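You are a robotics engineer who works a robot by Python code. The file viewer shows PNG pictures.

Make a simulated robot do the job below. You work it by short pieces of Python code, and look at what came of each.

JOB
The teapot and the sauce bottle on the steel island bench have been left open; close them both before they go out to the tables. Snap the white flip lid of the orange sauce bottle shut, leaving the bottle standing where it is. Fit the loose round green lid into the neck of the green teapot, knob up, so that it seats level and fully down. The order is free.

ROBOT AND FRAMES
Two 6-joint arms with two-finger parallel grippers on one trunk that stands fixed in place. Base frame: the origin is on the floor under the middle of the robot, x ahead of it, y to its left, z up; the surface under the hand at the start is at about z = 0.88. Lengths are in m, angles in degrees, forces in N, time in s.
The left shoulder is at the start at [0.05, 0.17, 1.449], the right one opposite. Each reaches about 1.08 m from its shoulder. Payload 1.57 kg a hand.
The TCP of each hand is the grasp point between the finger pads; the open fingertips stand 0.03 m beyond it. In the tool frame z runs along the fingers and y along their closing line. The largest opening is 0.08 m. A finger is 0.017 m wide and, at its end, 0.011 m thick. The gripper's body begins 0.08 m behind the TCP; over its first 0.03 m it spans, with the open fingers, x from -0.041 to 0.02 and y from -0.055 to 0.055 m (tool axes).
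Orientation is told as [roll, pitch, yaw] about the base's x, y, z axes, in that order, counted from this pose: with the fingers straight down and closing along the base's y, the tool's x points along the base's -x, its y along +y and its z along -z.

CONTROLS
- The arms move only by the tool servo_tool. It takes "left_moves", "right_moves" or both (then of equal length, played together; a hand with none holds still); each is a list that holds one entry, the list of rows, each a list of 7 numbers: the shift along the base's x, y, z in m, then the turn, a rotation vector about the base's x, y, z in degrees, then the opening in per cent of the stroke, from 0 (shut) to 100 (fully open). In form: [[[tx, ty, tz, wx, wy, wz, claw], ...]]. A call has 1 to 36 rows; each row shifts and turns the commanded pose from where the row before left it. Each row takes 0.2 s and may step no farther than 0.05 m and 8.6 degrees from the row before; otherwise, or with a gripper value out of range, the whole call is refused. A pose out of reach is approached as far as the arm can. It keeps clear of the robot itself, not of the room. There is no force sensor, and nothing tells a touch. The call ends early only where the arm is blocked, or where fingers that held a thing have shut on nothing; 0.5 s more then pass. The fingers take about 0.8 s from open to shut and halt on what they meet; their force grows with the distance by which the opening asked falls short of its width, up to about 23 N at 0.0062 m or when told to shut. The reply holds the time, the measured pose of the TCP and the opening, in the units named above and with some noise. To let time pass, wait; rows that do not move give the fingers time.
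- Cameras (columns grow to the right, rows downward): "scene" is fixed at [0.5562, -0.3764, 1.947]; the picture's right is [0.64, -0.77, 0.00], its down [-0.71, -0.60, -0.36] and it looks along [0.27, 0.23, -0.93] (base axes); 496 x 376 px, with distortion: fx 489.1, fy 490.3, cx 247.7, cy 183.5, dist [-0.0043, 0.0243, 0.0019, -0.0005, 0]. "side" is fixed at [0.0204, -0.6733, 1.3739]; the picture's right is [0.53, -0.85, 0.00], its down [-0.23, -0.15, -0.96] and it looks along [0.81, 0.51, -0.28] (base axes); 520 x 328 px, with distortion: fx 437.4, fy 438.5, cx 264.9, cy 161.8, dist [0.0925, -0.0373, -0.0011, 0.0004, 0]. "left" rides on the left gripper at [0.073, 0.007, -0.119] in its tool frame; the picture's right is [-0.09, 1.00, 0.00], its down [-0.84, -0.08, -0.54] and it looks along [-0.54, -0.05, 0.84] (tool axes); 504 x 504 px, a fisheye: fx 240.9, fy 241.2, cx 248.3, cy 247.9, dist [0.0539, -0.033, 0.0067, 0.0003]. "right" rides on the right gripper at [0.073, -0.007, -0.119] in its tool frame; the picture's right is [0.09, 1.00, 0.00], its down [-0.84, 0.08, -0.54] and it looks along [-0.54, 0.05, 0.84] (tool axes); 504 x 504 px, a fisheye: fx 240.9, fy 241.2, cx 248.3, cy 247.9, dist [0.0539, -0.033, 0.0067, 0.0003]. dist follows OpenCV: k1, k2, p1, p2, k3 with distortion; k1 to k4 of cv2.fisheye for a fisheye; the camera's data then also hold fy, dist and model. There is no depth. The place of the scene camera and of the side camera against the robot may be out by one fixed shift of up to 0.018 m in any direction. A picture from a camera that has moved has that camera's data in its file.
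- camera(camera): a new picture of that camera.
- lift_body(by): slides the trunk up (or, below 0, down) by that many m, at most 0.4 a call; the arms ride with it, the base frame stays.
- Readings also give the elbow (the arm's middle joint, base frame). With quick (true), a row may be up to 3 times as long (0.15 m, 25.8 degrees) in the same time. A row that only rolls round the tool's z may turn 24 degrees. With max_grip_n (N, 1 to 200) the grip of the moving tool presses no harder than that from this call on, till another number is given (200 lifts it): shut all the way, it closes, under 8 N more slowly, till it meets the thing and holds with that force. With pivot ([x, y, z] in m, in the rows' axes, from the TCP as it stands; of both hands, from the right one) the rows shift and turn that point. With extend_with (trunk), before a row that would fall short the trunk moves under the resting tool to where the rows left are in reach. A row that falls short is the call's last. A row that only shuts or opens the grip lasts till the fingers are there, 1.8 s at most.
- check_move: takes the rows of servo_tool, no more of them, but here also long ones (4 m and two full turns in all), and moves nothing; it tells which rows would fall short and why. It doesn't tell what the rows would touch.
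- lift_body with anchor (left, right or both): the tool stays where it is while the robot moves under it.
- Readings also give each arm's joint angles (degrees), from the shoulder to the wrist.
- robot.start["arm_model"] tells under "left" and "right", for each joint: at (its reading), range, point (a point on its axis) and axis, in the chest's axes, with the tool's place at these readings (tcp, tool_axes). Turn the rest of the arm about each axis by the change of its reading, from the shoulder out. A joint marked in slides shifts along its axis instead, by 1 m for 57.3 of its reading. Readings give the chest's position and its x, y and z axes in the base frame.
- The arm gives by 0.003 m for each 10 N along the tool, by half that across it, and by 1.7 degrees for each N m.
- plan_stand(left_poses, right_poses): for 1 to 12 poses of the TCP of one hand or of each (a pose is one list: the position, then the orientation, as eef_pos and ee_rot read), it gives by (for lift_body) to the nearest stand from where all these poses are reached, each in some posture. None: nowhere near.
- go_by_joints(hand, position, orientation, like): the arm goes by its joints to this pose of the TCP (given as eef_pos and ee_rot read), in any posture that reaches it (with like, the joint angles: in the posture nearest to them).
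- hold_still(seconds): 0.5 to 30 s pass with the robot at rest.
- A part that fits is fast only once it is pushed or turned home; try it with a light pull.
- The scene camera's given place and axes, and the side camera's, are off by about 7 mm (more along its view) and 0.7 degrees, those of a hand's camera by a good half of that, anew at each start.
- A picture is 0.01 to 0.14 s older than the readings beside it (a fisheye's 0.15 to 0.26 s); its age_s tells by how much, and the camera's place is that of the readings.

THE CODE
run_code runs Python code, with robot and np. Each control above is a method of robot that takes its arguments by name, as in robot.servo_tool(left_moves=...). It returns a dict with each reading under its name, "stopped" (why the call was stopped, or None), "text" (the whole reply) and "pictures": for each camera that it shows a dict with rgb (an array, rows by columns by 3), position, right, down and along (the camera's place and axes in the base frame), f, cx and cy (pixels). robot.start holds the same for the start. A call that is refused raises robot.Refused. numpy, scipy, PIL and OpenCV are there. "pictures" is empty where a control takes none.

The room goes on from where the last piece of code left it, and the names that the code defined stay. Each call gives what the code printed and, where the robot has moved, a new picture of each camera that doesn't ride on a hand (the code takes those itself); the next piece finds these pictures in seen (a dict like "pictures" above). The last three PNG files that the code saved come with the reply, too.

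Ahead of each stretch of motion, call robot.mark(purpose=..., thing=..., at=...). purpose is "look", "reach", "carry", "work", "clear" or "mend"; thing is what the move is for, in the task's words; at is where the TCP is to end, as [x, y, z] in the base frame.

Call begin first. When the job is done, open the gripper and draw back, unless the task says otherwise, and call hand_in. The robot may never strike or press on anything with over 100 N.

Request:
begin()

```text
The code runs in /workdir/runs/start0.
time_s: 0.0
left_eef_pos: [0.6789, 0.1346, 1.2264]
left_ee_rot: [-0.1, 0.2, 0.0]
left_finger_gap: 0.08
left_joint angles: [-3.2, 0.0, 5.9, 7.1, 0.0, -90.0, 3.2]
left_elbow: [0.5744, 0.1362, 1.4495]
right_eef_pos: [0.5683, -0.4891, 1.2276]
right_ee_rot: [0.1, 0.2, 0.0]
right_finger_gap: 0.08
right_joint angles: [31.6, 0.0, 5.5, 6.4, 0.0, -90.0, -31.6]
right_elbow: [0.4832, -0.4341, 1.4488]
trunk travel left (down, up): [-0.954, 0.016]
chest position: [0.0024, -0.0005, 1.4486]
chest axes: [[1.0, 0.0, -0.0013], [0.0, 1.0, 0.0005], [0.0013, -0.0005, 1.0]]
at 0 s; pictures: scene, side
```

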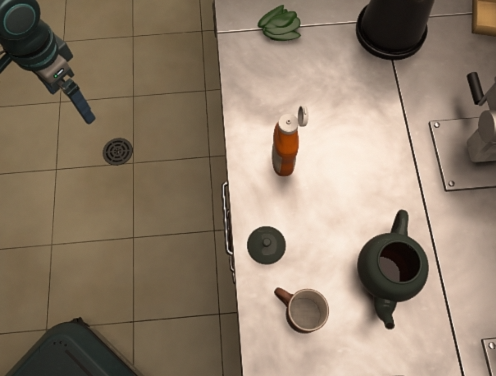

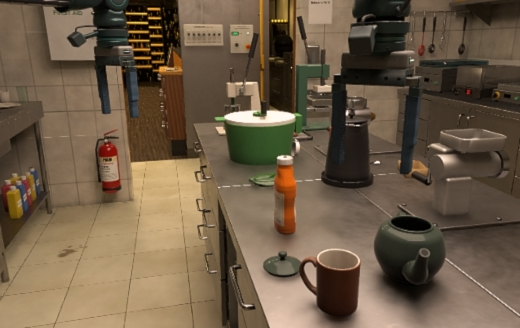

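```python
import cv2, json
from PIL import Image
print(robot.start.keys())
print(robot.start['text'])
print(robot.start['arm_model'])
P0={}
for c in ['scene','side','left','right']:
    r=robot.camera(camera=c)
    P0[c]=r['pictures'][c]
    print(c,{k:(v if k!='rgb' else v.shape) for k,v in P0[c].items()})
def save(img,name,box=None,s=3):
    if box is not None:
        x0,y0,x1,y1=box; img=img[y0:y1,x0:x1]
    Image.fromarray(cv2.resize(np.ascontiguousarray(img),None,fx=s,fy=s,interpolation=cv2.INTER_CUBIC)).save(name)
save(P0['scene']['rgb'],'a.png',(220,80,460,350),4)
save(P0['side']['rgb'],'b.png',(240,130,470,328),4)
save(P0['right']['rgb'],'c.png',None,2)
```

```text
dict_keys(['stopped', 'text', 'time_s', 'left_eef_pos', 'left_ee_rot', 'left_finger_gap', 'left_joint angles', 'left_elbow', 'right_eef_pos', 'right_ee_rot', 'right_finger_gap', 'right_joint angles', 'right_elbow', 'trunk travel left (down, up)', 'chest position', 'chest axes', 'pictures', 'arm_model'])
time_s: 0.0
left_eef_pos: [0.6789, 0.1346, 1.2264]
left_ee_rot: [-0.1, 0.2, 0.0]
left_finger_gap: 0.08
left_joint angles: [-3.2, 0.0, 5.9, 7.1, 0.0, -90.0, 3.2]
left_elbow: [0.5744, 0.1362, 1.4495]
right_eef_pos: [0.5683, -0.4891, 1.2276]
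right_ee_rot: [0.1, 0.2, 0.0]
right_finger_gap: 0.08
right_joint angles: [31.6, 0.0, 5.5, 6.4, 0.0, -90.0, -31.6]
right_elbow: [0.4832, -0.4341, 1.4488]
trunk travel left (down, up): [-0.954, 0.016]
chest position: [0.0024, -0.0005, 1.4486]
chest axes: [[1.0, 0.0, -0.0013], [0.0, 1.0, 0.0005], [0.0013, -0.0005, 1.0]]
{'left': {'at': [-3.24, 0.0, 5.92, 7.1, 0.0, -89.99, 3.23], 'range': [[-107.0, 107.0], [0.0, 0.0], [0.0, 14.0], [0.0, 14.0], [-164.0, 164.0], [-115.0, 115.0], [-172.0, 172.0]], 'point': [[0.0483, 0.1707, -0.1093], [0.0481, 0.1708, 0.0007], [0.4309, 0.1491, 0.0012], [0.5746, 0.141, 0.0014], [0.5746, 0.141, 0.0014], [0.6745, 0.1353, 0.0015], [0.6746, 0.1353, -0.0635]], 'axis': [[-0.0013, 0.0005, 1.0], [0.0, 0.0, 0.0], [0.9984, -0.0565, 0.0013], [0.9984, -0.0565, 0.0013], [-0.9984, 0.0565, -0.0013], [-0.0565, -0.9984, 0.0004], [-0.0015, 0.0005, 1.0]], 'slides': [False, False, True, True, False, False, False], 'tcp': [0.6748, 0.1352, -0.2185], 'tool_axes': [[-1.0, 0.0, -0.0015], [0.0, 1.0, -0.0005], [0.0015, -0.0005, -1.0]]}, 'right': {'at': [31.57, 0.01, 5.48, 6.35, 0.01, -89.99, -31.57], 'range': [[-107.0, 107.0], [0.0, 0.0], [0.0, 14.0], [0.0, 14.0], [-164.0, 164.0], [-115.0, 115.0], [-172.0, 172.0]], 'point': [[0.0483, -0.1693, -0.1091], [0.0481, -0.1692, 0.0009], [0.3682, -0.3659, 0.0014], [0.4797, -0.4344, 0.0016], [0.4797, -0.4344, 0.0016], [0.5649, -0.4868, 0.0017], [0.565, -0.4868, -0.0633]], 'axis': [[0.0013, -0.0005, -1.0], [0.0, 0.0, 0.0], [0.852, -0.5235, 0.0014], [0.852, -0.5235, 0.0014], [0.852, -0.5235, 0.0014], [-0.5235, -0.852, -0.0003], [0.0015, -0.0006, -1.0]], 'slides': [False, False, True, True, False, False, False], 'tcp': [0.5653, -0.4869, -0.2183], 'tool_axes': [[-1.0, 0.0, -0.0015], [-0.0001, 1.0, -0.0006], [0.0015, -0.0006, -1.0]]}}
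scene {'position': array([ 0.5562, -0.3764,  1.947 ]), 'right': array([ 0.6438, -0.7652,  0.    ]), 'down': array([-0.7147, -0.6013, -0.3572]), 'along': array([ 0.2733,  0.23  , -0.934 ]), 'f': 489.1, 'cx': 247.7, 'cy': 183.5, 'fy': 490.3, 'dist': array([-0.0043,  0.0243,  0.0019, -0.0005,  0.    ]), 'model': 'radial', 'age_s': 0.126, 'rgb': (376, 496, 3)}
side {'position': array([ 0.0204, -0.6733,  1.3739]), 'right': array([ 0.5305, -0.8477,  0.    ]), 'down': array([-0.2335, -0.1462, -0.9613]), 'along': array([ 0.8149,  0.51  , -0.2755]), 'f': 437.4, 'cx': 264.9, 'cy': 161.8, 'fy': 438.5, 'dist': array([ 0.0925, -0.0373, -0.0011,  0.0004,  0.    ]), 'model': 'radial', 'age_s': 0.101, 'rgb': (328, 520, 3)}
left {'position': array([0.6041, 0.1402, 1.3467]), 'right': array([ 9.220e-02,  9.957e-01, -2.000e-04]), 'down': array([ 0.8368, -0.0774,  0.542 ]), 'along': array([ 0.5397, -0.0501, -0.8404]), 'f': 240.9, 'cx': 248.3, 'cy': 247.9, 'fy': 241.2, 'dist': array([ 0.0539, -0.033 ,  0.0067,  0.0003]), 'model': 'fisheye', 'age_s': 0.168, 'rgb': (504, 504, 3)}
right {'position': array([ 0.4974, -0.4952,  1.3456]), 'right': array([-0.0928,  0.9956,  0.0021]), 'down': array([0.8384, 0.0771, 0.5397]), 'along': array([ 0.5371,  0.0519, -0.8419]), 'f': 240.9, 'cx': 248.3, 'cy': 247.9, 'fy': 241.2, 'dist': array([ 0.0539, -0.033 ,  0.0067,  0.0003]), 'model': 'fisheye', 'age_s': 0.159, 'rgb': (504, 504, 3)}
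at 0 s; pictures: a.png, b.png, c.png
```

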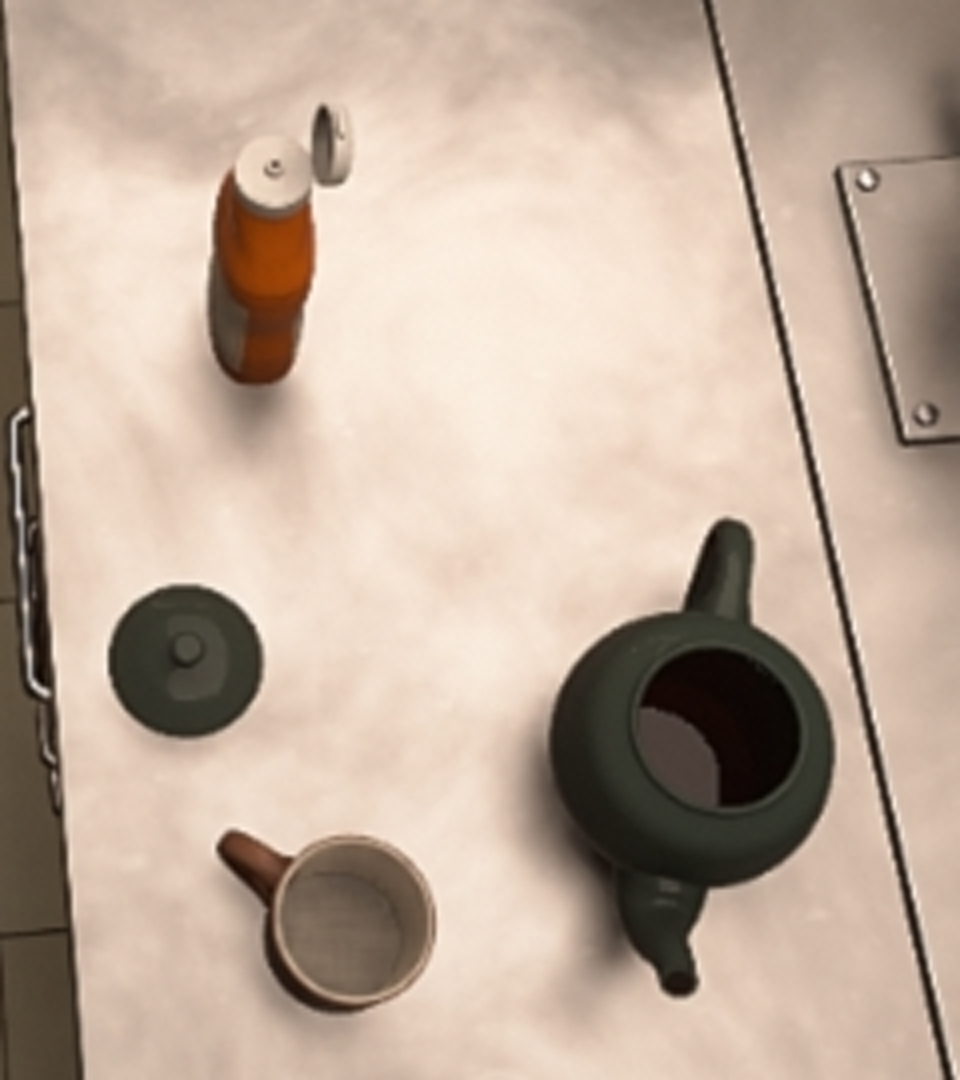

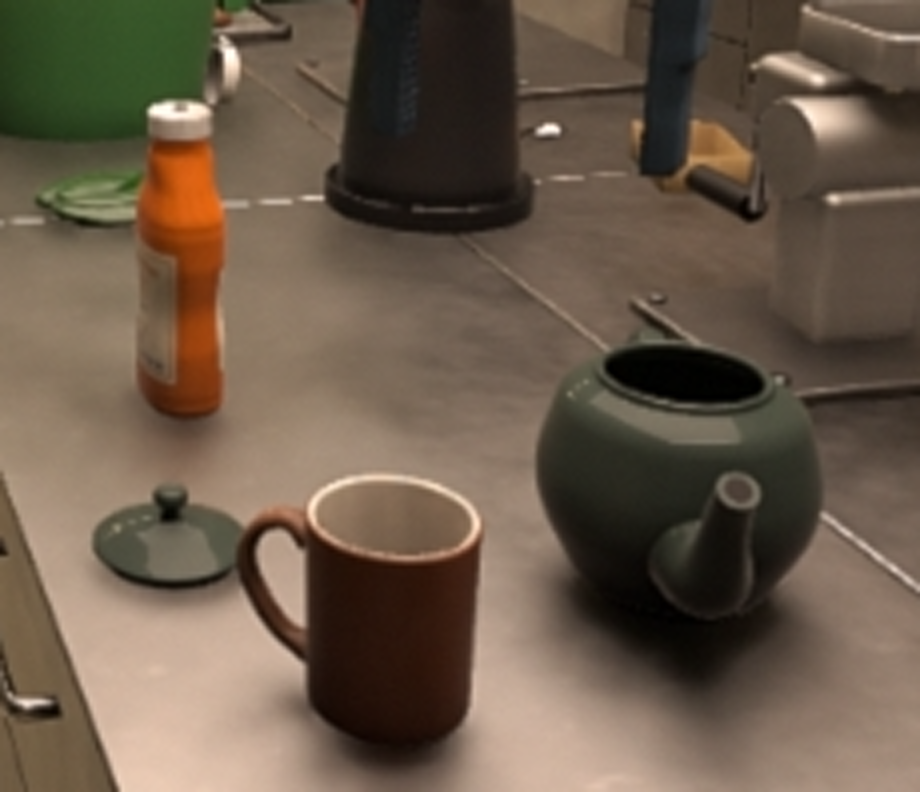

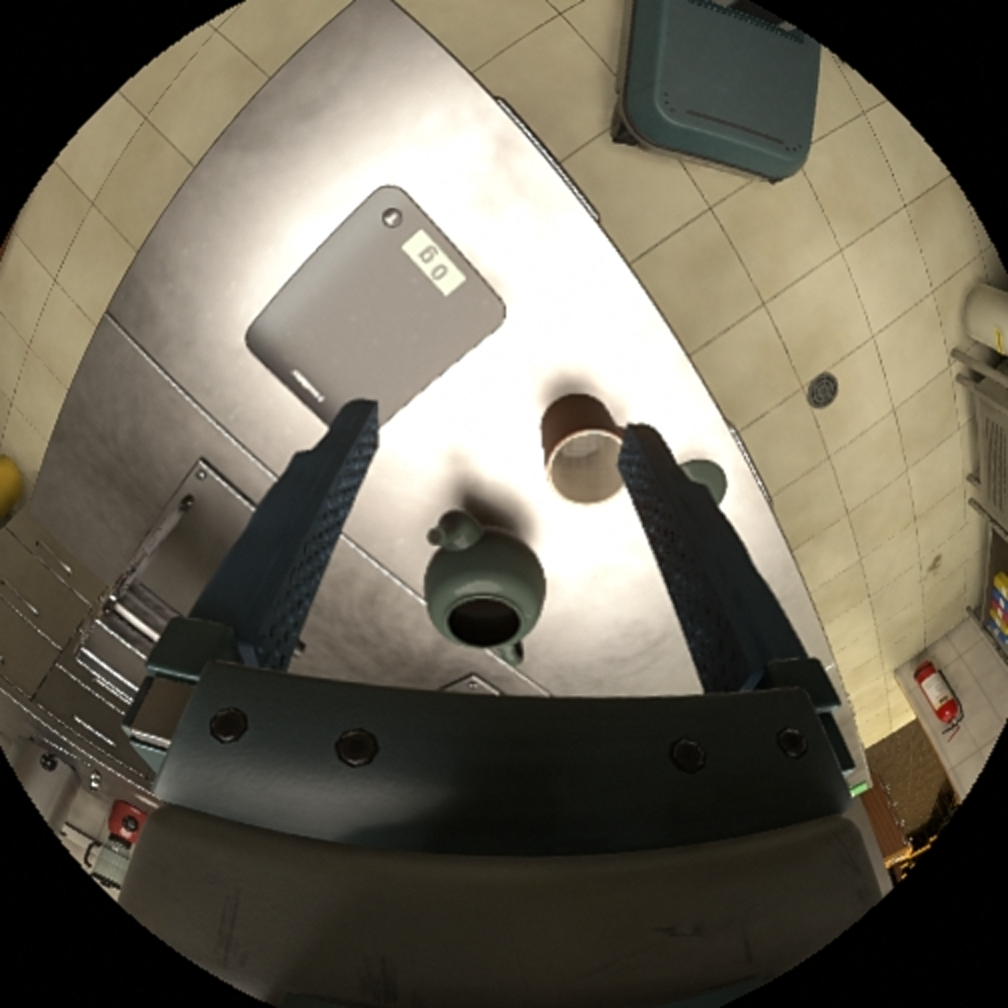

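```python
def KD(c):
    return np.array([[c['f'],0,c['cx']],[0,c.get('fy',c['f']),c['cy']],[0,0,1.]]),np.array(c['dist'],float)
def Rm(c):
    R=np.stack([c['right'],c['down'],c['along']],1)
    U,_,Vt=np.linalg.svd(R); return U@Vt
def ray(c,u,v):
    K,D=KD(c); p=np.array([[[u,v]]],float)
    n=(cv2.fisheye.undistortPoints(p,K,D) if c['model']=='fisheye' else cv2.undistortPoints(p,K,D))[0,0]
    d=Rm(c)@np.array([n[0],n[1],1]); return np.array(c['position'],float),d/np.linalg.norm(d)
def proj(c,X):
    X=np.atleast_2d(np.array(X,float)); K,D=KD(c)
    Y=(X-c['position'])@Rm(c)
    if c['model']=='fisheye':
        r=np.hypot(Y[:,0],Y[:,1]); th=np.arctan2(r,Y[:,2])
        td=th*(1+D[0]*th**2+D[1]*th**4+D[2]*th**6+D[3]*th**8)
        return np.stack([K[0,0]*td*Y[:,0]/r+K[0,2],K[1,1]*td*Y[:,1]/r+K[1,2]],1)
    return cv2.projectPoints(Y,np.zeros(3),np.zeros(3),K,D)[0][:,0]
def onz(c,u,v,z):
    o,d=ray(c,u,v); return o+d*(z-o[2])/d[2]
def tri(obs):
    A=np.zeros((3,3));b=np.zeros(3);rs=[]
    for c,u,v in obs:
        o,d=ray(c,u,v);M=np.eye(3)-np.outer(d,d);A+=M;b+=M@o;rs.append((o,M))
    X=np.linalg.solve(A,b)
    return X,[round(float(np.linalg.norm(M@(X-o))),4) for o,M in rs]
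np.set_printoptions(precision=4,suppress=True)
def sc(x,y): return (P0['scene'],220+(x+.5)/4-.5,80+(y+.5)/4-.5)
def sd(x,y): return (P0['side'],240+(x+.5)/4-.5,130+(y+.5)/4-.5)
def rc(x,y): return (P0['right'],(x+.5)/2-.5,(y+.5)/2-.5)
print('knob',tri([sc(186,649),sd(170,494)]))
print('lid rim c',tri([sc(186,661),sd(170,543)]))
print('pot neck',tri([sc(718,727),sd(685,374)]), tri([sc(718,727),sd(685,374),rc(485,621)]))
print('spout',tri([sc(679,983),sd(738,490)]),tri([sc(679,983),sd(738,490),rc(436,537)]))
print('nozzle',tri([sc(274,165),sd(180,105)]))
print('flip c',tri([sc(332,143),sd(222,70)]))
print('mug',tri([sc(354,919),sd(394,517)]),tri([sc(354,919),sd(394,517),rc(587,466)]))
print('bottle base',onz(*sd(183,414),0.88),onz(*sc(255,383),0.88))
save(P0['left']['rgb'],'c.png',None,2)
save(P0['scene']['rgb'],'a.png',(255,95,325,185),12)
save(P0['side']['rgb'],'b.png',(255,130,325,245),9)
```

```text
knob (array([ 0.7815, -0.2404,  0.9143]), [0.0012, 0.0012])
lid rim c (array([ 0.7827, -0.2404,  0.8839]), [0.0009, 0.0009])
pot neck (array([ 0.9018, -0.4772,  0.9969]), [0.0028, 0.0028]) (array([ 0.8988, -0.4753,  0.991 ]), [0.0039, 0.0088, 0.0116])
spout (array([ 0.7893, -0.5299,  0.9952]), [0.002, 0.002]) (array([ 0.785 , -0.5289,  0.9916]), [0.0044, 0.0066, 0.0098])
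nozzle (array([ 0.9653, -0.1398,  1.0791]), [0.0016, 0.0016])
flip c (array([ 0.9828, -0.1602,  1.1011]), [0.0018, 0.0018])
mug (array([ 0.7177, -0.3957,  0.9746]), [0.0017, 0.0017]) (array([ 0.7097, -0.3958,  0.9734]), [0.0076, 0.0067, 0.0125])
bottle base [ 0.938  -0.1621  0.88  ] [ 0.9381 -0.1647  0.88  ]
at 0 s; pictures: c.png, a.png, b.png
```

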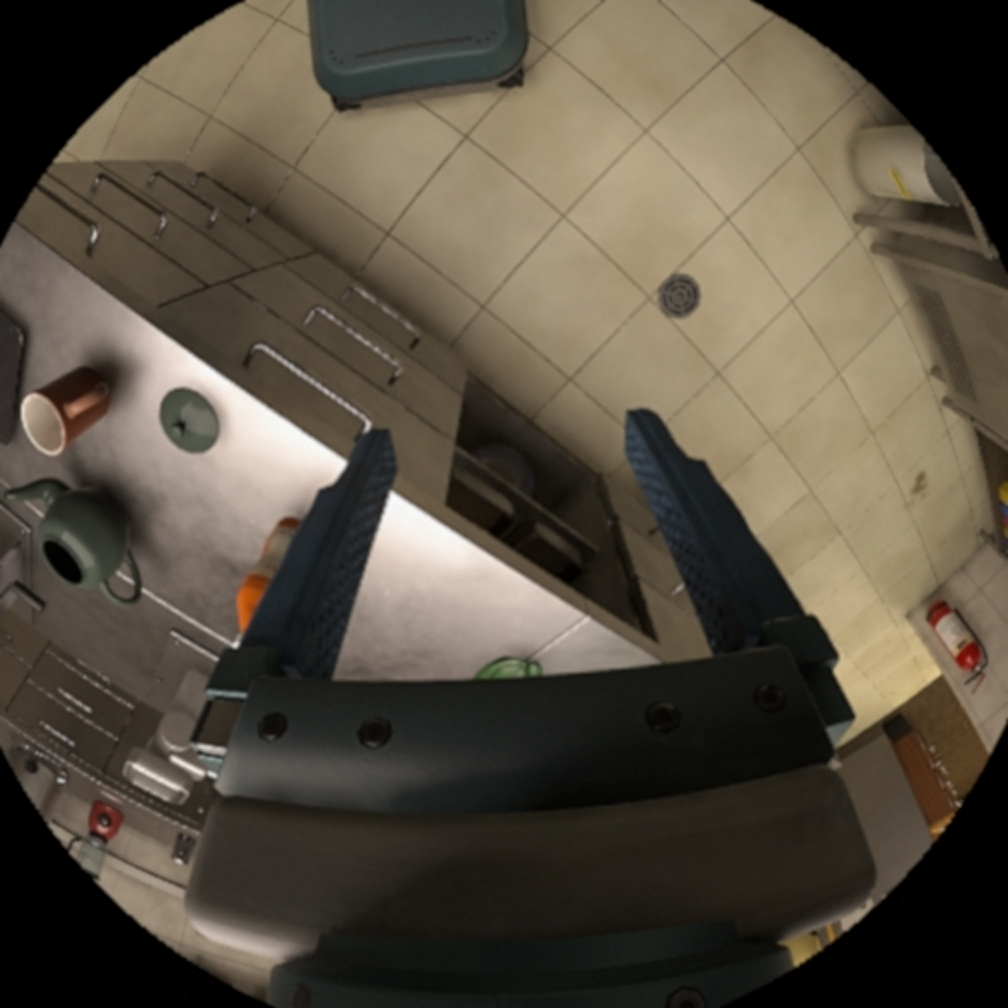

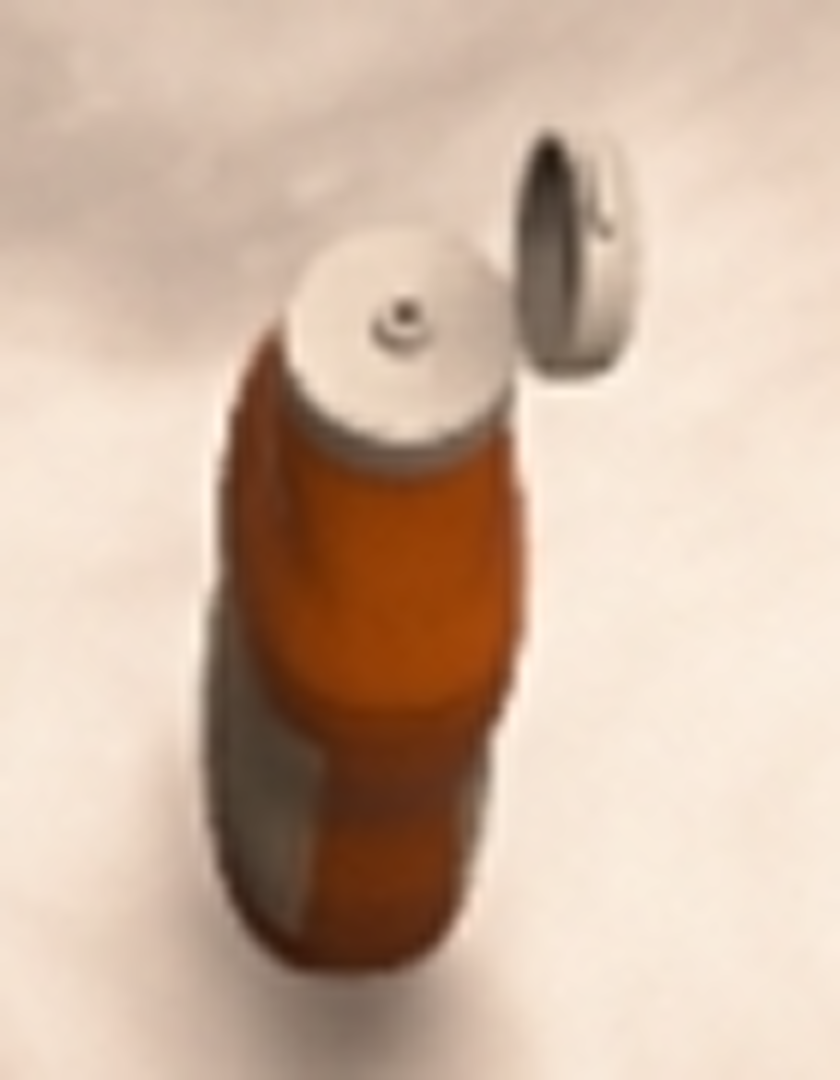

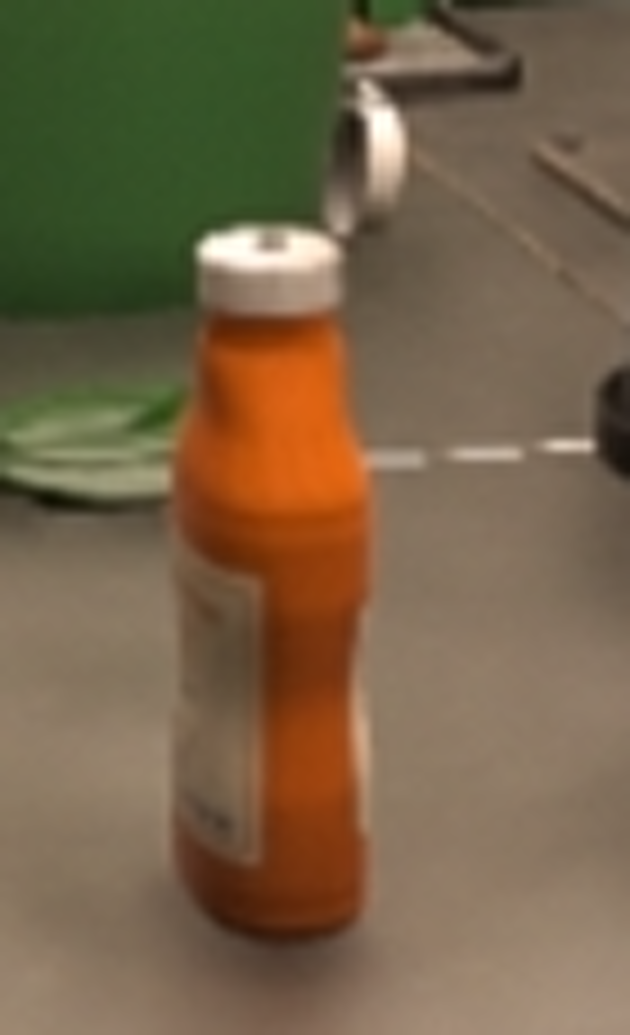

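```python
print(robot.check_move(right_moves=[[[0,0,-0.02,0,0,0,100]]])['text'])
print(robot.check_move(right_moves=[[[0,0,-0.05,0,0,0,100]]*6])['text'])
print(robot.check_move(right_moves=[[[0.03,0.04,-0.04,0,-3,0,100]]*7])['text'])
print(robot.check_move(right_moves=[[[0,0,-0.05,0,0,0,100]]*6],left_moves=[[[0,0,-0.05,0,0,0,100]]*6])['text'])
print(robot.plan_stand(right_poses=[[0.78,-0.24,0.93,0,-15,0]])['text'])
print(robot.plan_stand(right_poses=[[0.78,-0.24,0.93,0,-15,0],[0.90,-0.477,1.05,0,-15,0]])['text'])
print(robot.plan_stand(right_poses=[[0.90,-0.477,1.05,0,-15,-20]])['text'])
print(robot.plan_stand(right_poses=[[0.90,-0.477,1.05,0,0,-20]])['text'])
```

```text
right hand would fall short: row 1 (row 1: the arm can't take that pose from this posture; short by 0.02 m and 0.0 degrees; no clear posture reaches the last pose from here; with extend_with the robot looks for a place from which the rows are in reach)
right hand would fall short: row 1, 2, 3, 4, 5, 6 (row 1: the arm can't take that pose from this posture; short by 0.049 m and 0.0 degrees; the last pose is in reach with the trunk moved by -0.3 m; with extend_with the robot looks for a place from which the rows are in reach)
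right hand would fall short: row 1, 2, 3, 4, 5, 6, 7 (row 1: the arm can't take that pose from this posture; short by 0.063 m and 3.0 degrees; no clear posture reaches the last pose from here; with extend_with the robot looks for a place from which the rows are in reach)
left hand would fall short: row 1, 2, 3, 4, 5, 6 (row 1: the arm can't take that pose from this posture; short by 0.049 m and 0.0 degrees; the last pose is in reach with the trunk moved by -0.3 m; with extend_with the robot looks for a place from which the rows are in reach)
right hand would fall short: row 1, 2, 3, 4, 5, 6 (row 1: the arm can't take that pose from this posture; short by 0.049 m and 0.0 degrees; the last pose is in reach with the trunk moved by -0.3 m; with extend_with the robot looks for a place from which the rows are in reach)
by: None
by: None
by: None
by: None
at 0 s; pictures: scene, side
```

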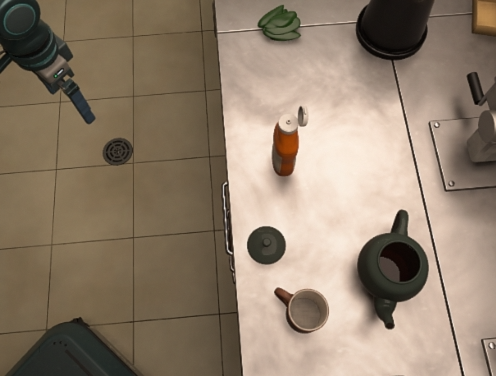

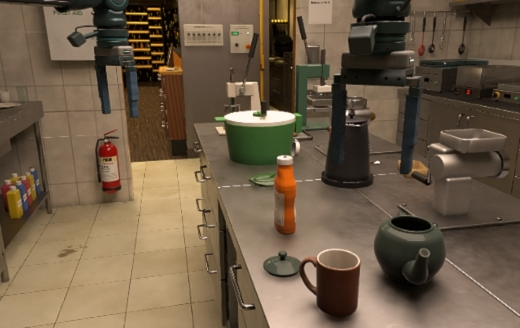

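```python
from scipy.spatial.transform import Rotation as Rot
def avgpic(cam,n=6):
    rs=[robot.camera(camera=cam) for _ in range(n)]
    ps=[r['pictures'][cam] for r in rs]
    c=dict(ps[0])
    c['rgb']=np.clip(np.mean([p['rgb'].astype(float) for p in ps],0)+.5,0,255).astype(np.uint8)
    for k in ['position','right','down','along']: c[k]=np.mean([p[k] for p in ps],0)
    c['name']=cam
    c['reads']=[{k:v for k,v in r.items() if k not in('pictures',)} for r in rs]
    return c
A0={c:avgpic(c,8) for c in ['scene','side','left','right']}
print(A0['left']['reads'][0]); print(A0['left']['reads'][1])
for c in ['left','right']: print(A0[c]['position'],A0[c]['along'])
def zoom(c,centers,name,half=20,s=10,cols=3,gamma=0.7,marks=None):
    tiles=[]
    for i,cc in enumerate(centers):
        cam=c[i] if isinstance(c,list) else c
        u,v=int(round(cc[0])),int(round(cc[1]))
        img=cv2.copyMakeBorder(cam['rgb'],100,100,100,100,cv2.BORDER_CONSTANT)
        t=img[v-half+100:v+half+100,u-half+100:u+half+100]
        t=(255*(t/255.)**gamma).astype(np.uint8)
        t=cv2.resize(t,None,fx=s,fy=s,interpolation=cv2.INTER_CUBIC)
        step=10 if half<=40 else 20
        for x in range(u-half,u+half):
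            if x%step==0:
                X=int((x-(u-half)+.5)*s); cv2.line(t,(X,0),(X,8),(255,255,0),1); cv2.putText(t,str(x),(X-14,22),0,0.45,(255,255,0),1)
                for y in range(v-half,v+half):
                    if y%step==0: cv2.circle(t,(X,int((y-(v-half)+.5)*s)),1,(0,255,255),-1)
        for y in range(v-half,v+half):
            if y%step==0:
                Y=int((y-(v-half)+.5)*s); cv2.line(t,(0,Y),(8,Y),(255,255,0),1); cv2.putText(t,str(y),(10,Y+5),0,0.45,(255,255,0),1)
        if marks is not None:
            for p in proj(cam,marks):
                if np.all(np.abs(p)<5000): cv2.circle(t,(int((p[0]-(u-half)+.5)*s),int((p[1]-(v-half)+.5)*s)),2 if len(marks)<40 else 1,(255,0,255),-1)
        t[:, -1]=255; t[-1]=255
        tiles.append(t)
    cols=min(cols,len(tiles))
    while len(tiles)%cols: tiles.append(tiles[0]*0)
    Image.fromarray(np.vstack([np.hstack(tiles[i:i+cols]) for i in range(0,len(tiles),cols)])).save(name)
tips=[]
for p in ([0.6785,0.1346,1.227],[0.5683,-0.4891,1.2272]):
    for sy in(-1,1):
        for yy in (0.04,0.051):
            for sx in(-1,1): tips.append([p[0]+sx*0.0085,p[1]+sy*yy,p[2]-0.03])
zoom([A0['scene'],A0['side'],A0['side']],[(80,105),(120,100),(372,155)],'a.png',half=48,s=6,cols=3,marks=np.array(tips))
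```

```text
{'stopped': None, 'text': 'taken', 'taken': ''}
{'stopped': None, 'text': 'taken', 'taken': ''}
[0.6041 0.1402 1.3467] [ 0.5397 -0.0501 -0.8404]
[ 0.4974 -0.4952  1.3456] [ 0.5371  0.0519 -0.8419]
at 0 s; pictures: a.png
```

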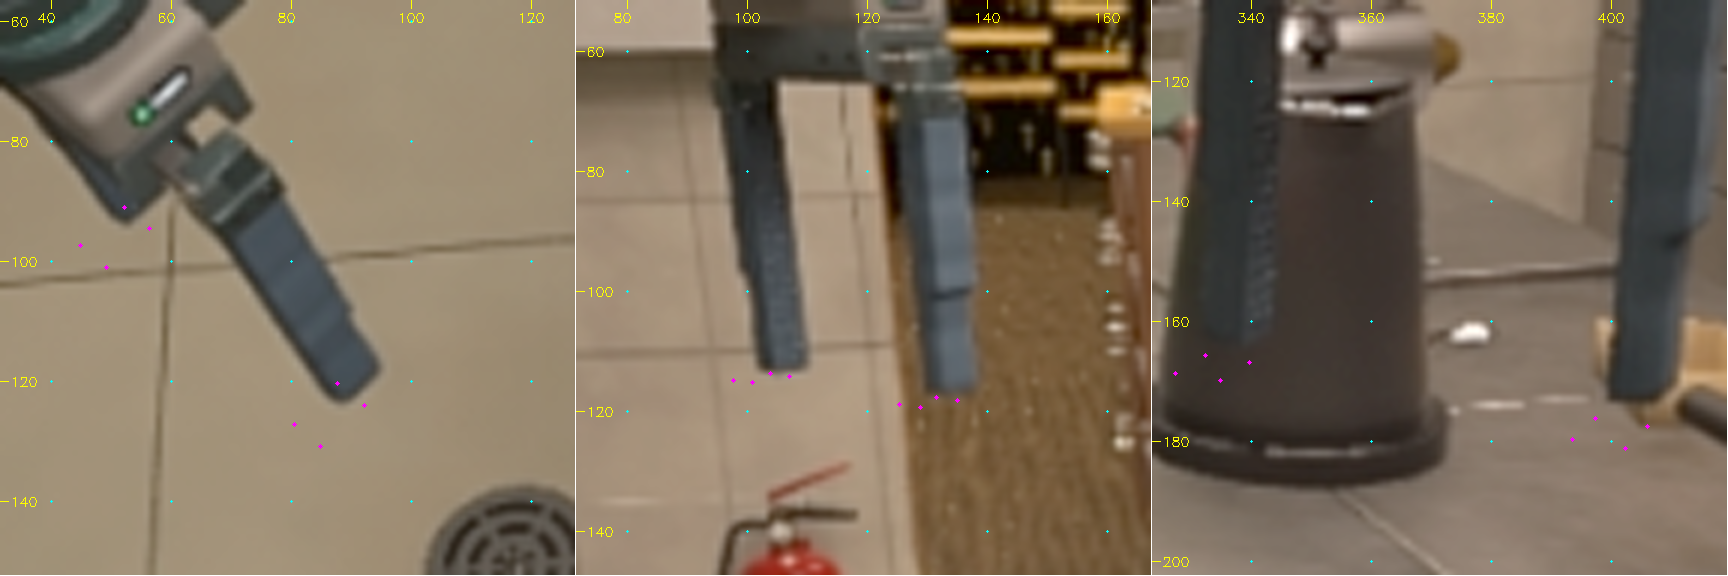

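```python
S,D_,L,R_=A0['scene'],A0['side'],A0['left'],A0['right']
zoom([S,L,R_,D_,L,R_,D_,L,R_],[(118,151),(340,148),(411,195),(108,165),(476,317),(467,346),(71,252),(459,242),(467,281)],'a.png',half=30,s=7,cols=3)
zoom([S,D_,L,R_,S,D_,L,R_],[(266,244),(282,264),(94,210),(348,241),(399,262),(411,223),(33,280),(242,310)],'b.png',half=28,s=8,cols=4,gamma=0.55)
zoom([L,L,R_,R_],[(185,228),(325,218),(178,212),(322,226)],'c.png',half=28,s=8,cols=2,gamma=0.55)
```

```text
at 0 s; pictures: a.png, b.png, c.png
```

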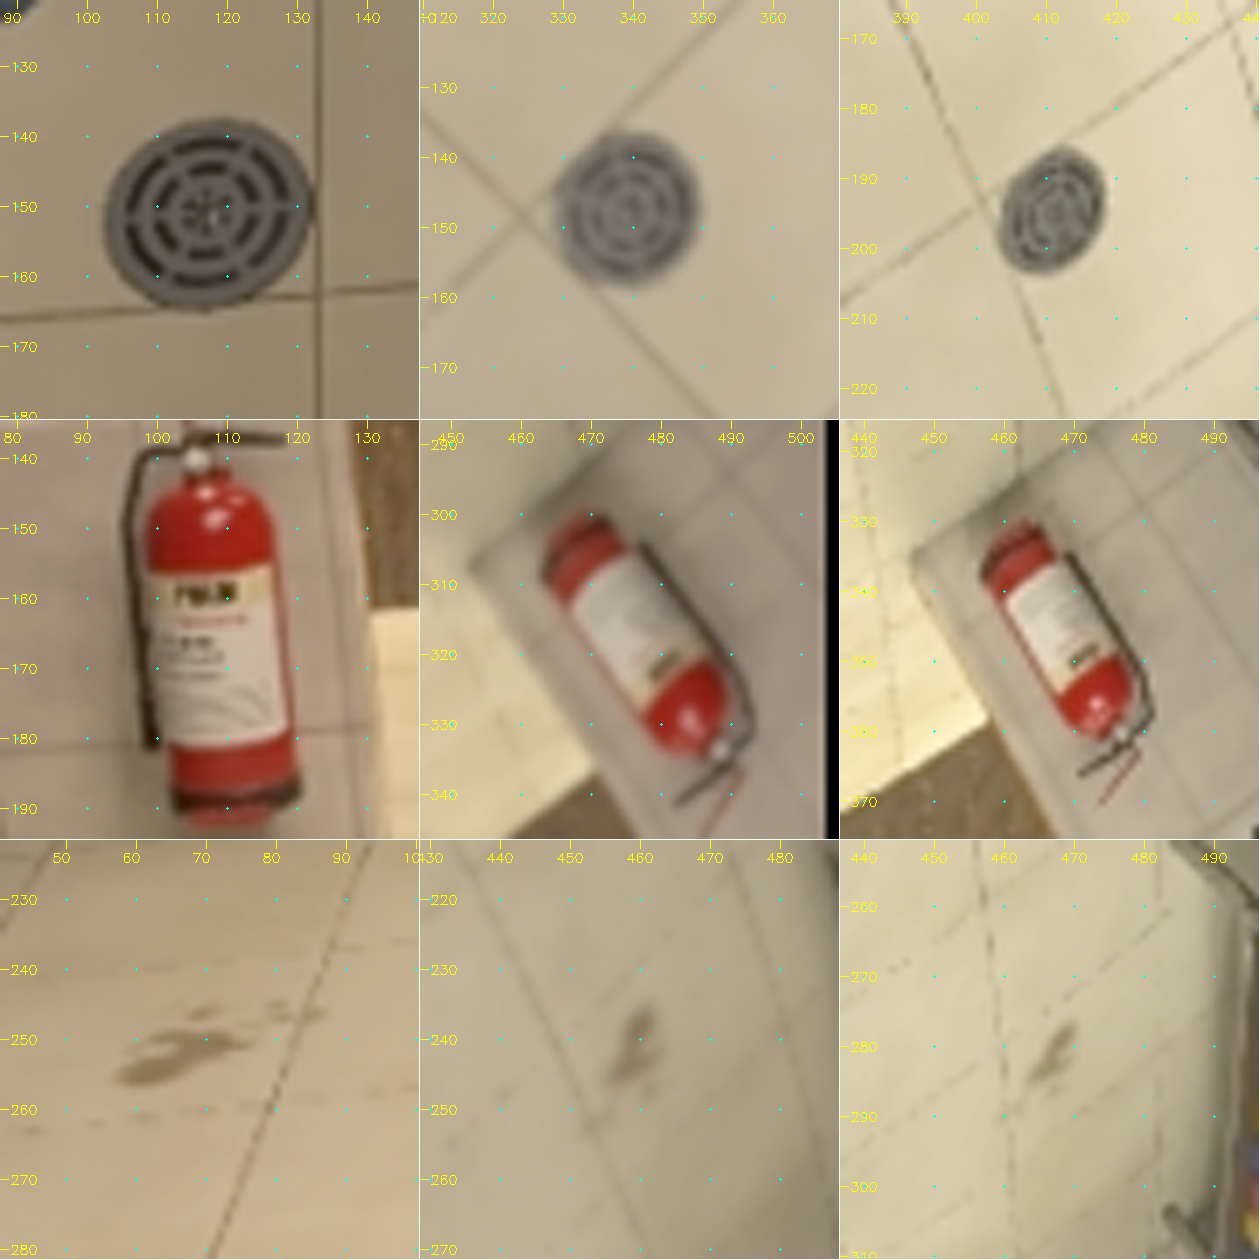

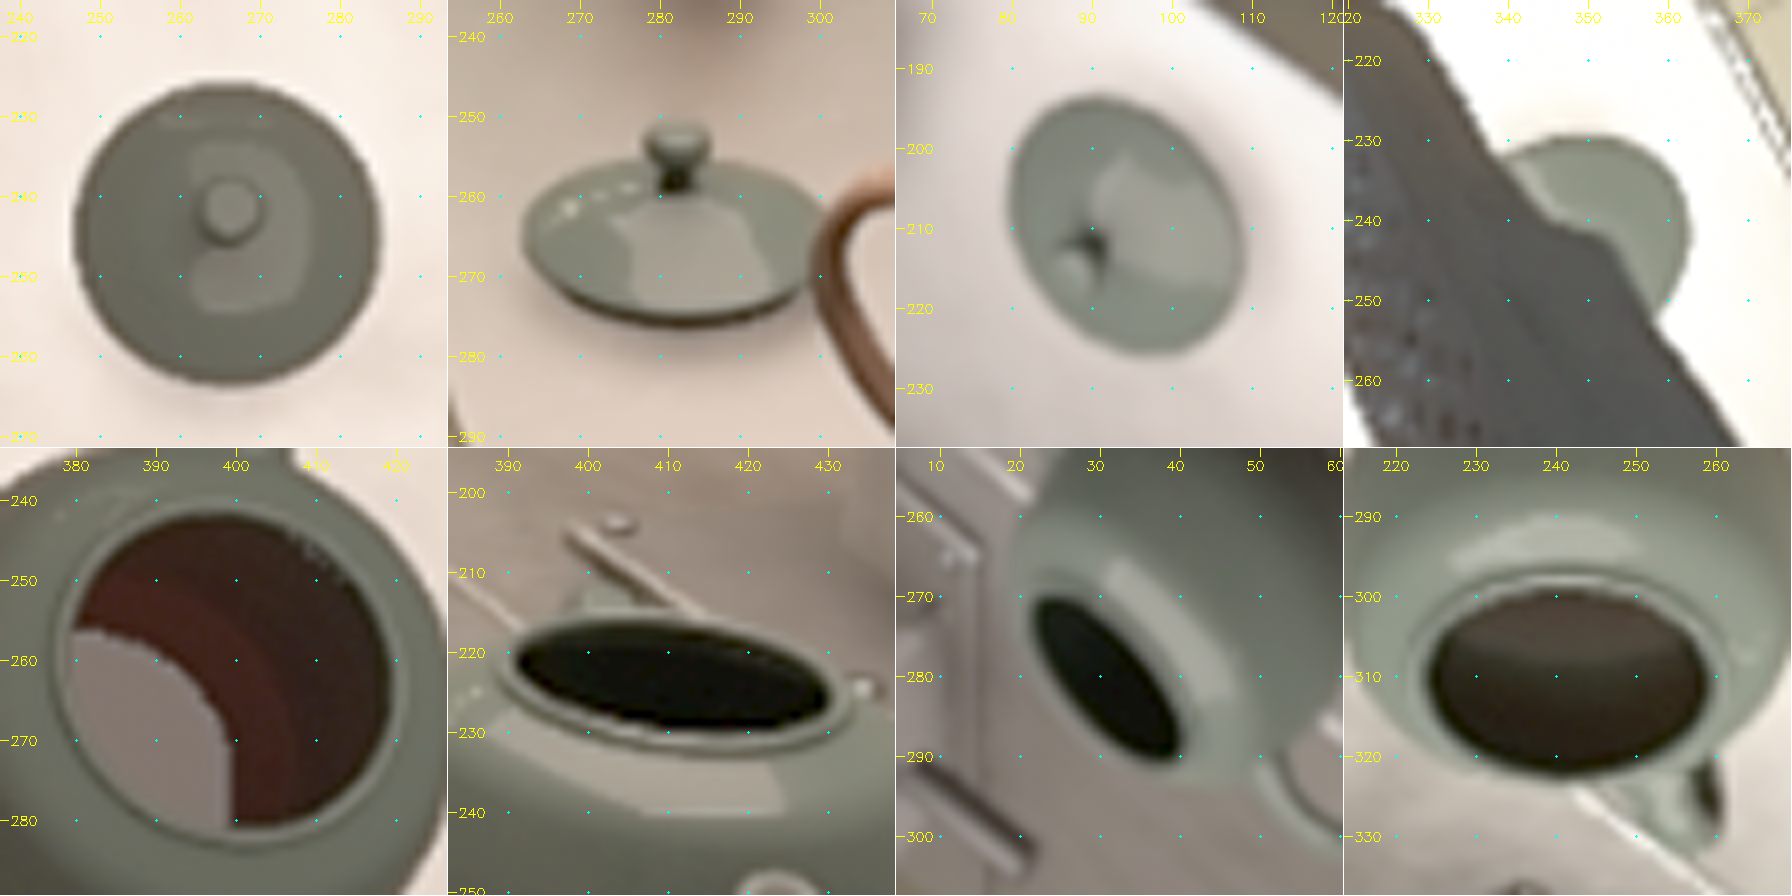

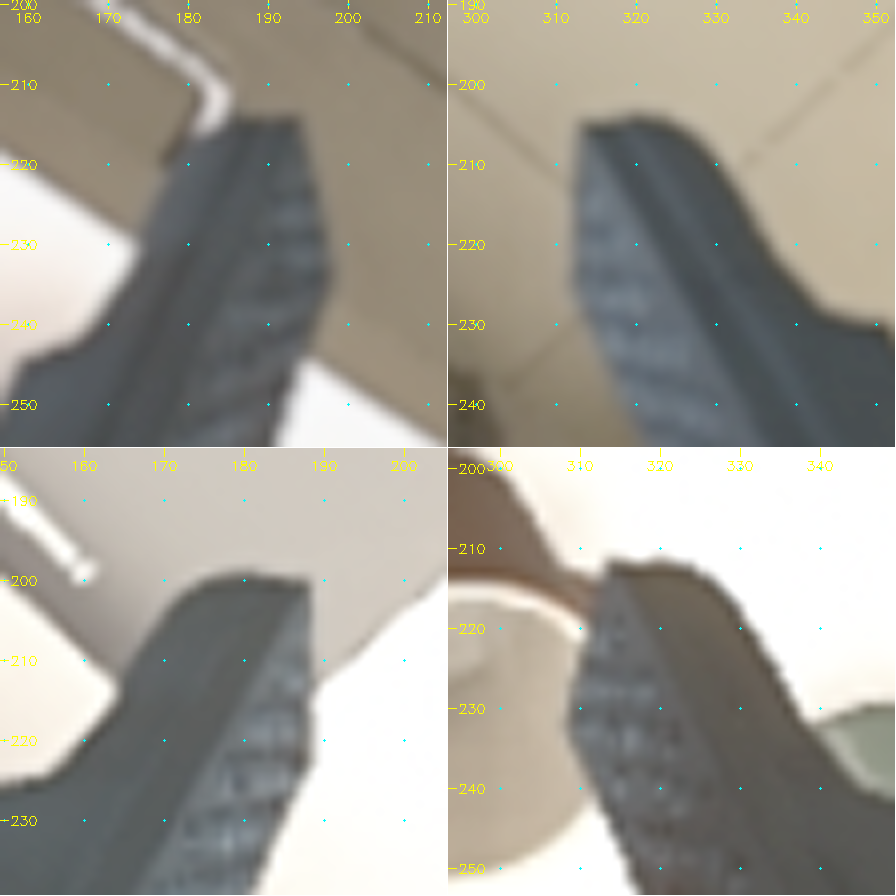

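```python
from scipy.optimize import least_squares
R0=np.diag([-1.,1,-1])
def rpy2R(rpy): return Rot.from_euler('xyz',rpy,degrees=True).as_matrix()@R0
def R2rpy(R): return Rot.from_matrix(R@R0.T).as_euler('xyz',degrees=True)
PICS={'S':S,'D':D_,'L0':L,'R0':R_}
st=robot.start
TOOL={'L0':(np.array([0.6778,0.1342,1.2272]),rpy2R([-0.05,0.1,0])),'R0':(np.array([0.5687,-0.4885,1.2272]),rpy2R([0.05,0.15,0]))}
def tp(k,p): return TOOL[k][0]+TOOL[k][1]@np.array(p)
OBS={ # name: list of (pic,u,v,sigma)
'drain':[('S',117.3,151.0,.5),('L0',339.2,147.4,.5),('R0',410.7,194.7,.5)],
'tile':[('S',133.1,162.7,.5),('L0',324.3,148.3,.6),('R0',400.6,193.5,.6)],
'gauge':[('D',105.7,140.2,.5),('L0',488.3,333.6,.6),('R0',476.7,360.6,.6)],
'fire':[('D',107.0,159.5,.6),('L0',480.2,321.5,.7),('R0',471.3,349.4,.7)],
'stain':[('D',67,252.7,1.5),('L0',458.9,241.0,1),('R0',467,281.1,1)],
'knob':[('S',266.1,241.7,.4),('D',282.0,253.6,.4),('L0',87.7,214.6,.8)],
'lidc':[('S',265.8,244.6,.3),('D',282.3,265.6,.6),('L0',94.2,209.6,.6)],
'neck':[('S',399.3,261.3,.4),('D',410.5,222.7,.5),('L0',30.6,280.6,.6),('R0',241.4,311.3,.6)],
'spout':[('S',389.4,325.4,.7),('D',424.1,252.1,.7),('R0',216.7,268.5,1.2)],
'mug':[('S',308.1,309.4,.6),('D',338.1,258.6,.7),('R0',292.8,233.8,1.2),('L0',21.0,211.5,1.2)],
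'nozzle':[('S',288.3,120.7,.4),('D',284.7,155.6,.6)],
}
FIX=[]
for k,uv in (('L0',[(193.8,214.2),(197.8,235.0),(313.2,204.8),(312.2,225.5)]),('R0',[(188.3,200.3),(188.7,222.5),(313.4,211.5),(308.5,233.0)])):
    for p,q in zip([(.0085,-.04,.03),(-.0085,-.04,.03),(.0085,.04,.03),(-.0085,.04,.03)],uv):
        FIX.append((k,tp(k,p),q[0],q[1],1.5))
FIX+=[('S',tp('L0',(0,-.047,.03)),91.5,120.7,1.0),('D',tp('L0',(0,.045,.03)),106,112.7,.8),('D',tp('L0',(0,-.045,.03)),133.8,116.7,.8),
      ('D',tp('R0',(0,.045,.03)),337.8,162.2,1.2),('D',tp('R0',(0,-.045,.03)),405.2,171.8,1.2)]
ZFIX={'drain':(0.002,0.003),'tile':(0,0.003)}
def corr(c,p,q=None):
    c=dict(c); R=Rm(c); p=p+(q if q is not None else 0)
    c['position']=c['position']+R@p[:3]; R=R@Rot.from_rotvec(p[3:]).as_matrix()
    c['right'],c['down'],c['along']=R.T; return c
CN=['scene','side','left','right']
def BA(verbose=True):
    global CORR,CP,PT
    pn=list(OBS); hp=[k for k in PICS if PICS[k]['name'] in('left','right')]
    x0=np.concatenate([np.zeros(24+3+6*len(hp))]+[tri([(PICS[o[0]],o[1],o[2]) for o in OBS[n]])[0] for n in pn])
    def unpack(x):
        cr={n:x[6*i:6*i+6] for i,n in enumerate(CN)}; sh=x[24:27]
        q={k:x[27+6*i:33+6*i] for i,k in enumerate(hp)}
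        cp={k:corr(c,cr[c['name']],q.get(k)) for k,c in PICS.items()}
        pts=dict(zip(pn,x[27+6*len(hp):].reshape(-1,3))); return cr,sh,q,cp,pts
    def f(x):
        cr,sh,q,cp,pts=unpack(x); r=[sh/0.01]
        for n,k in(('scene','S'),('side','D')): r+=[(cr[n][:3]-Rm(PICS[k]).T@sh)/np.array([.004,.004,.008]),cr[n][3:]/np.radians(.5)]
        for n in('left','right'): r+=[cr[n][:3]/.003,cr[n][3:]/np.radians(.3)]
        for k in hp: r+=[q[k][:3]/.0008,q[k][3:]/np.radians(.1)]
        for n in pn:
            for k,u,v,s in OBS[n]: r.append((proj(cp[k],pts[n])[0]-[u,v])/s)
            if n in ZFIX: r.append([(pts[n][2]-ZFIX[n][0])/ZFIX[n][1]])
        for k,X,u,v,s in FIX: r.append((proj(cp[k],X)[0]-[u,v])/s)
        return np.concatenate(r)
    o=least_squares(f,x0,x_scale=0.005,loss='soft_l1',f_scale=2)
    CORR,sh,q,CP,PT=unpack(o.x)
    sg=np.sqrt(np.diag(np.linalg.inv(o.jac.T@o.jac)))[27+6*len(hp):].reshape(-1,3)
    if verbose:
        print('cost',o.cost,'shift',sh)
        for n in CN: print(n,CORR[n][:3],np.degrees(CORR[n][3:]))
        for n,s in zip(pn,sg): print(n,PT[n],s,[(k,np.round(proj(CP[k],PT[n])[0]-[u,v],1).tolist()) for k,u,v,_ in OBS[n]])
        print([(k,np.round(proj(CP[k],X)[0]-[u,v],1).tolist()) for k,X,u,v,s in FIX])
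BA()
zoom([CP['S'],CP['D']],[(294,122),(290,157)],'a.png',half=22,s=16,cols=2,gamma=1)
zoom([CP['S'],CP['D']],[(287,142),(287,192)],'b.png',half=48,s=9,cols=2,gamma=0.8)
```

```text
cost 12.644815504118082 shift [-0.0039  0.0027 -0.0051]
scene [-0.0039  0.002   0.0012] [-0.6714 -0.2941  0.1548]
side [-0.0057  0.0075 -0.0022] [ 0.0319 -0.1391  0.4453]
left [-0.0026 -0.0002  0.0023] [-0.1443 -0.0244 -0.1726]
right [-0.001   0.      0.0071] [-0.1716 -0.1176  0.0366]
drain [0.8455 0.6269 0.0015] [0.005  0.0046 0.003 ] [('S', [0.0, 0.2]), ('L0', [0.0, -0.1]), ('R0', [0.2, 0.4])]
tile [ 0.851   0.5374 -0.0001] [0.005  0.0045 0.0029] [('S', [-0.1, -0.1]), ('L0', [-0.2, 0.0]), ('R0', [-0.1, 0.0])]
gauge [2.2656 2.2548 0.5676] [0.0759 0.0998 0.0306] [('D', [-0.0, -0.0]), ('L0', [0.1, 0.3]), ('R0', [-0.1, -0.4])]
fire [2.2289 2.2159 0.4221] [0.0718 0.0952 0.0349] [('D', [0.1, -0.1]), ('L0', [0.3, -0.1]), ('R0', [-0.2, -0.2])]
stain [1.5543 1.831  0.0098] [0.0336 0.0587 0.0376] [('D', [-0.1, -0.2]), ('L0', [0.0, -0.1]), ('R0', [-0.1, -0.0])]
knob [ 0.7638 -0.2408  0.9127] [0.0018 0.0013 0.0019] [('S', [-0.1, 0.0]), ('D', [0.0, -0.0]), ('L0', [0.1, 0.2])]
lidc [ 0.7644 -0.2408  0.8837] [0.0018 0.0013 0.0021] [('S', [0.0, 0.0]), ('D', [-0.1, -0.1]), ('L0', [0.1, -0.0])]
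neck [ 0.8846 -0.4756  0.9934] [0.0022 0.0015 0.0022] [('S', [-0.0, 0.0]), ('D', [-0.1, 0.2]), ('L0', [-0.1, 0.1]), ('R0', [-0.1, 0.3])]
spout [ 0.7727 -0.5285  0.9921] [0.0024 0.0015 0.0024] [('S', [-0.2, -0.2]), ('D', [0.4, -0.2]), ('R0', [0.2, -0.8])]
mug [ 0.7009 -0.3955  0.9728] [0.0019 0.0014 0.0021] [('S', [0.2, 0.0]), ('D', [0.1, 0.3]), ('R0', [1.7, 0.3]), ('L0', [-0.6, 0.1])]
nozzle [ 0.9485 -0.1409  1.0763] [0.0022 0.0017 0.0025] [('S', [0.1, 0.0]), ('D', [-0.4, -0.0])]
[('L0', [0.3, -0.6]), ('L0', [1.0, 0.1]), ('L0', [-0.9, -0.7]), ('L0', [-0.8, 0.9]), ('R0', [0.7, -0.3]), ('R0', [0.9, 1.0]), ('R0', [-1.2, -1.0]), ('R0', [-1.6, -0.0]), ('S', [-0.3, -0.7]), ('D', [0.1, 0.3]), ('D', [-0.1, -0.2]), ('D', [0.8, -0.3]), ('D', [-0.9, -0.1])]
at 0 s; pictures: a.png, b.png
```

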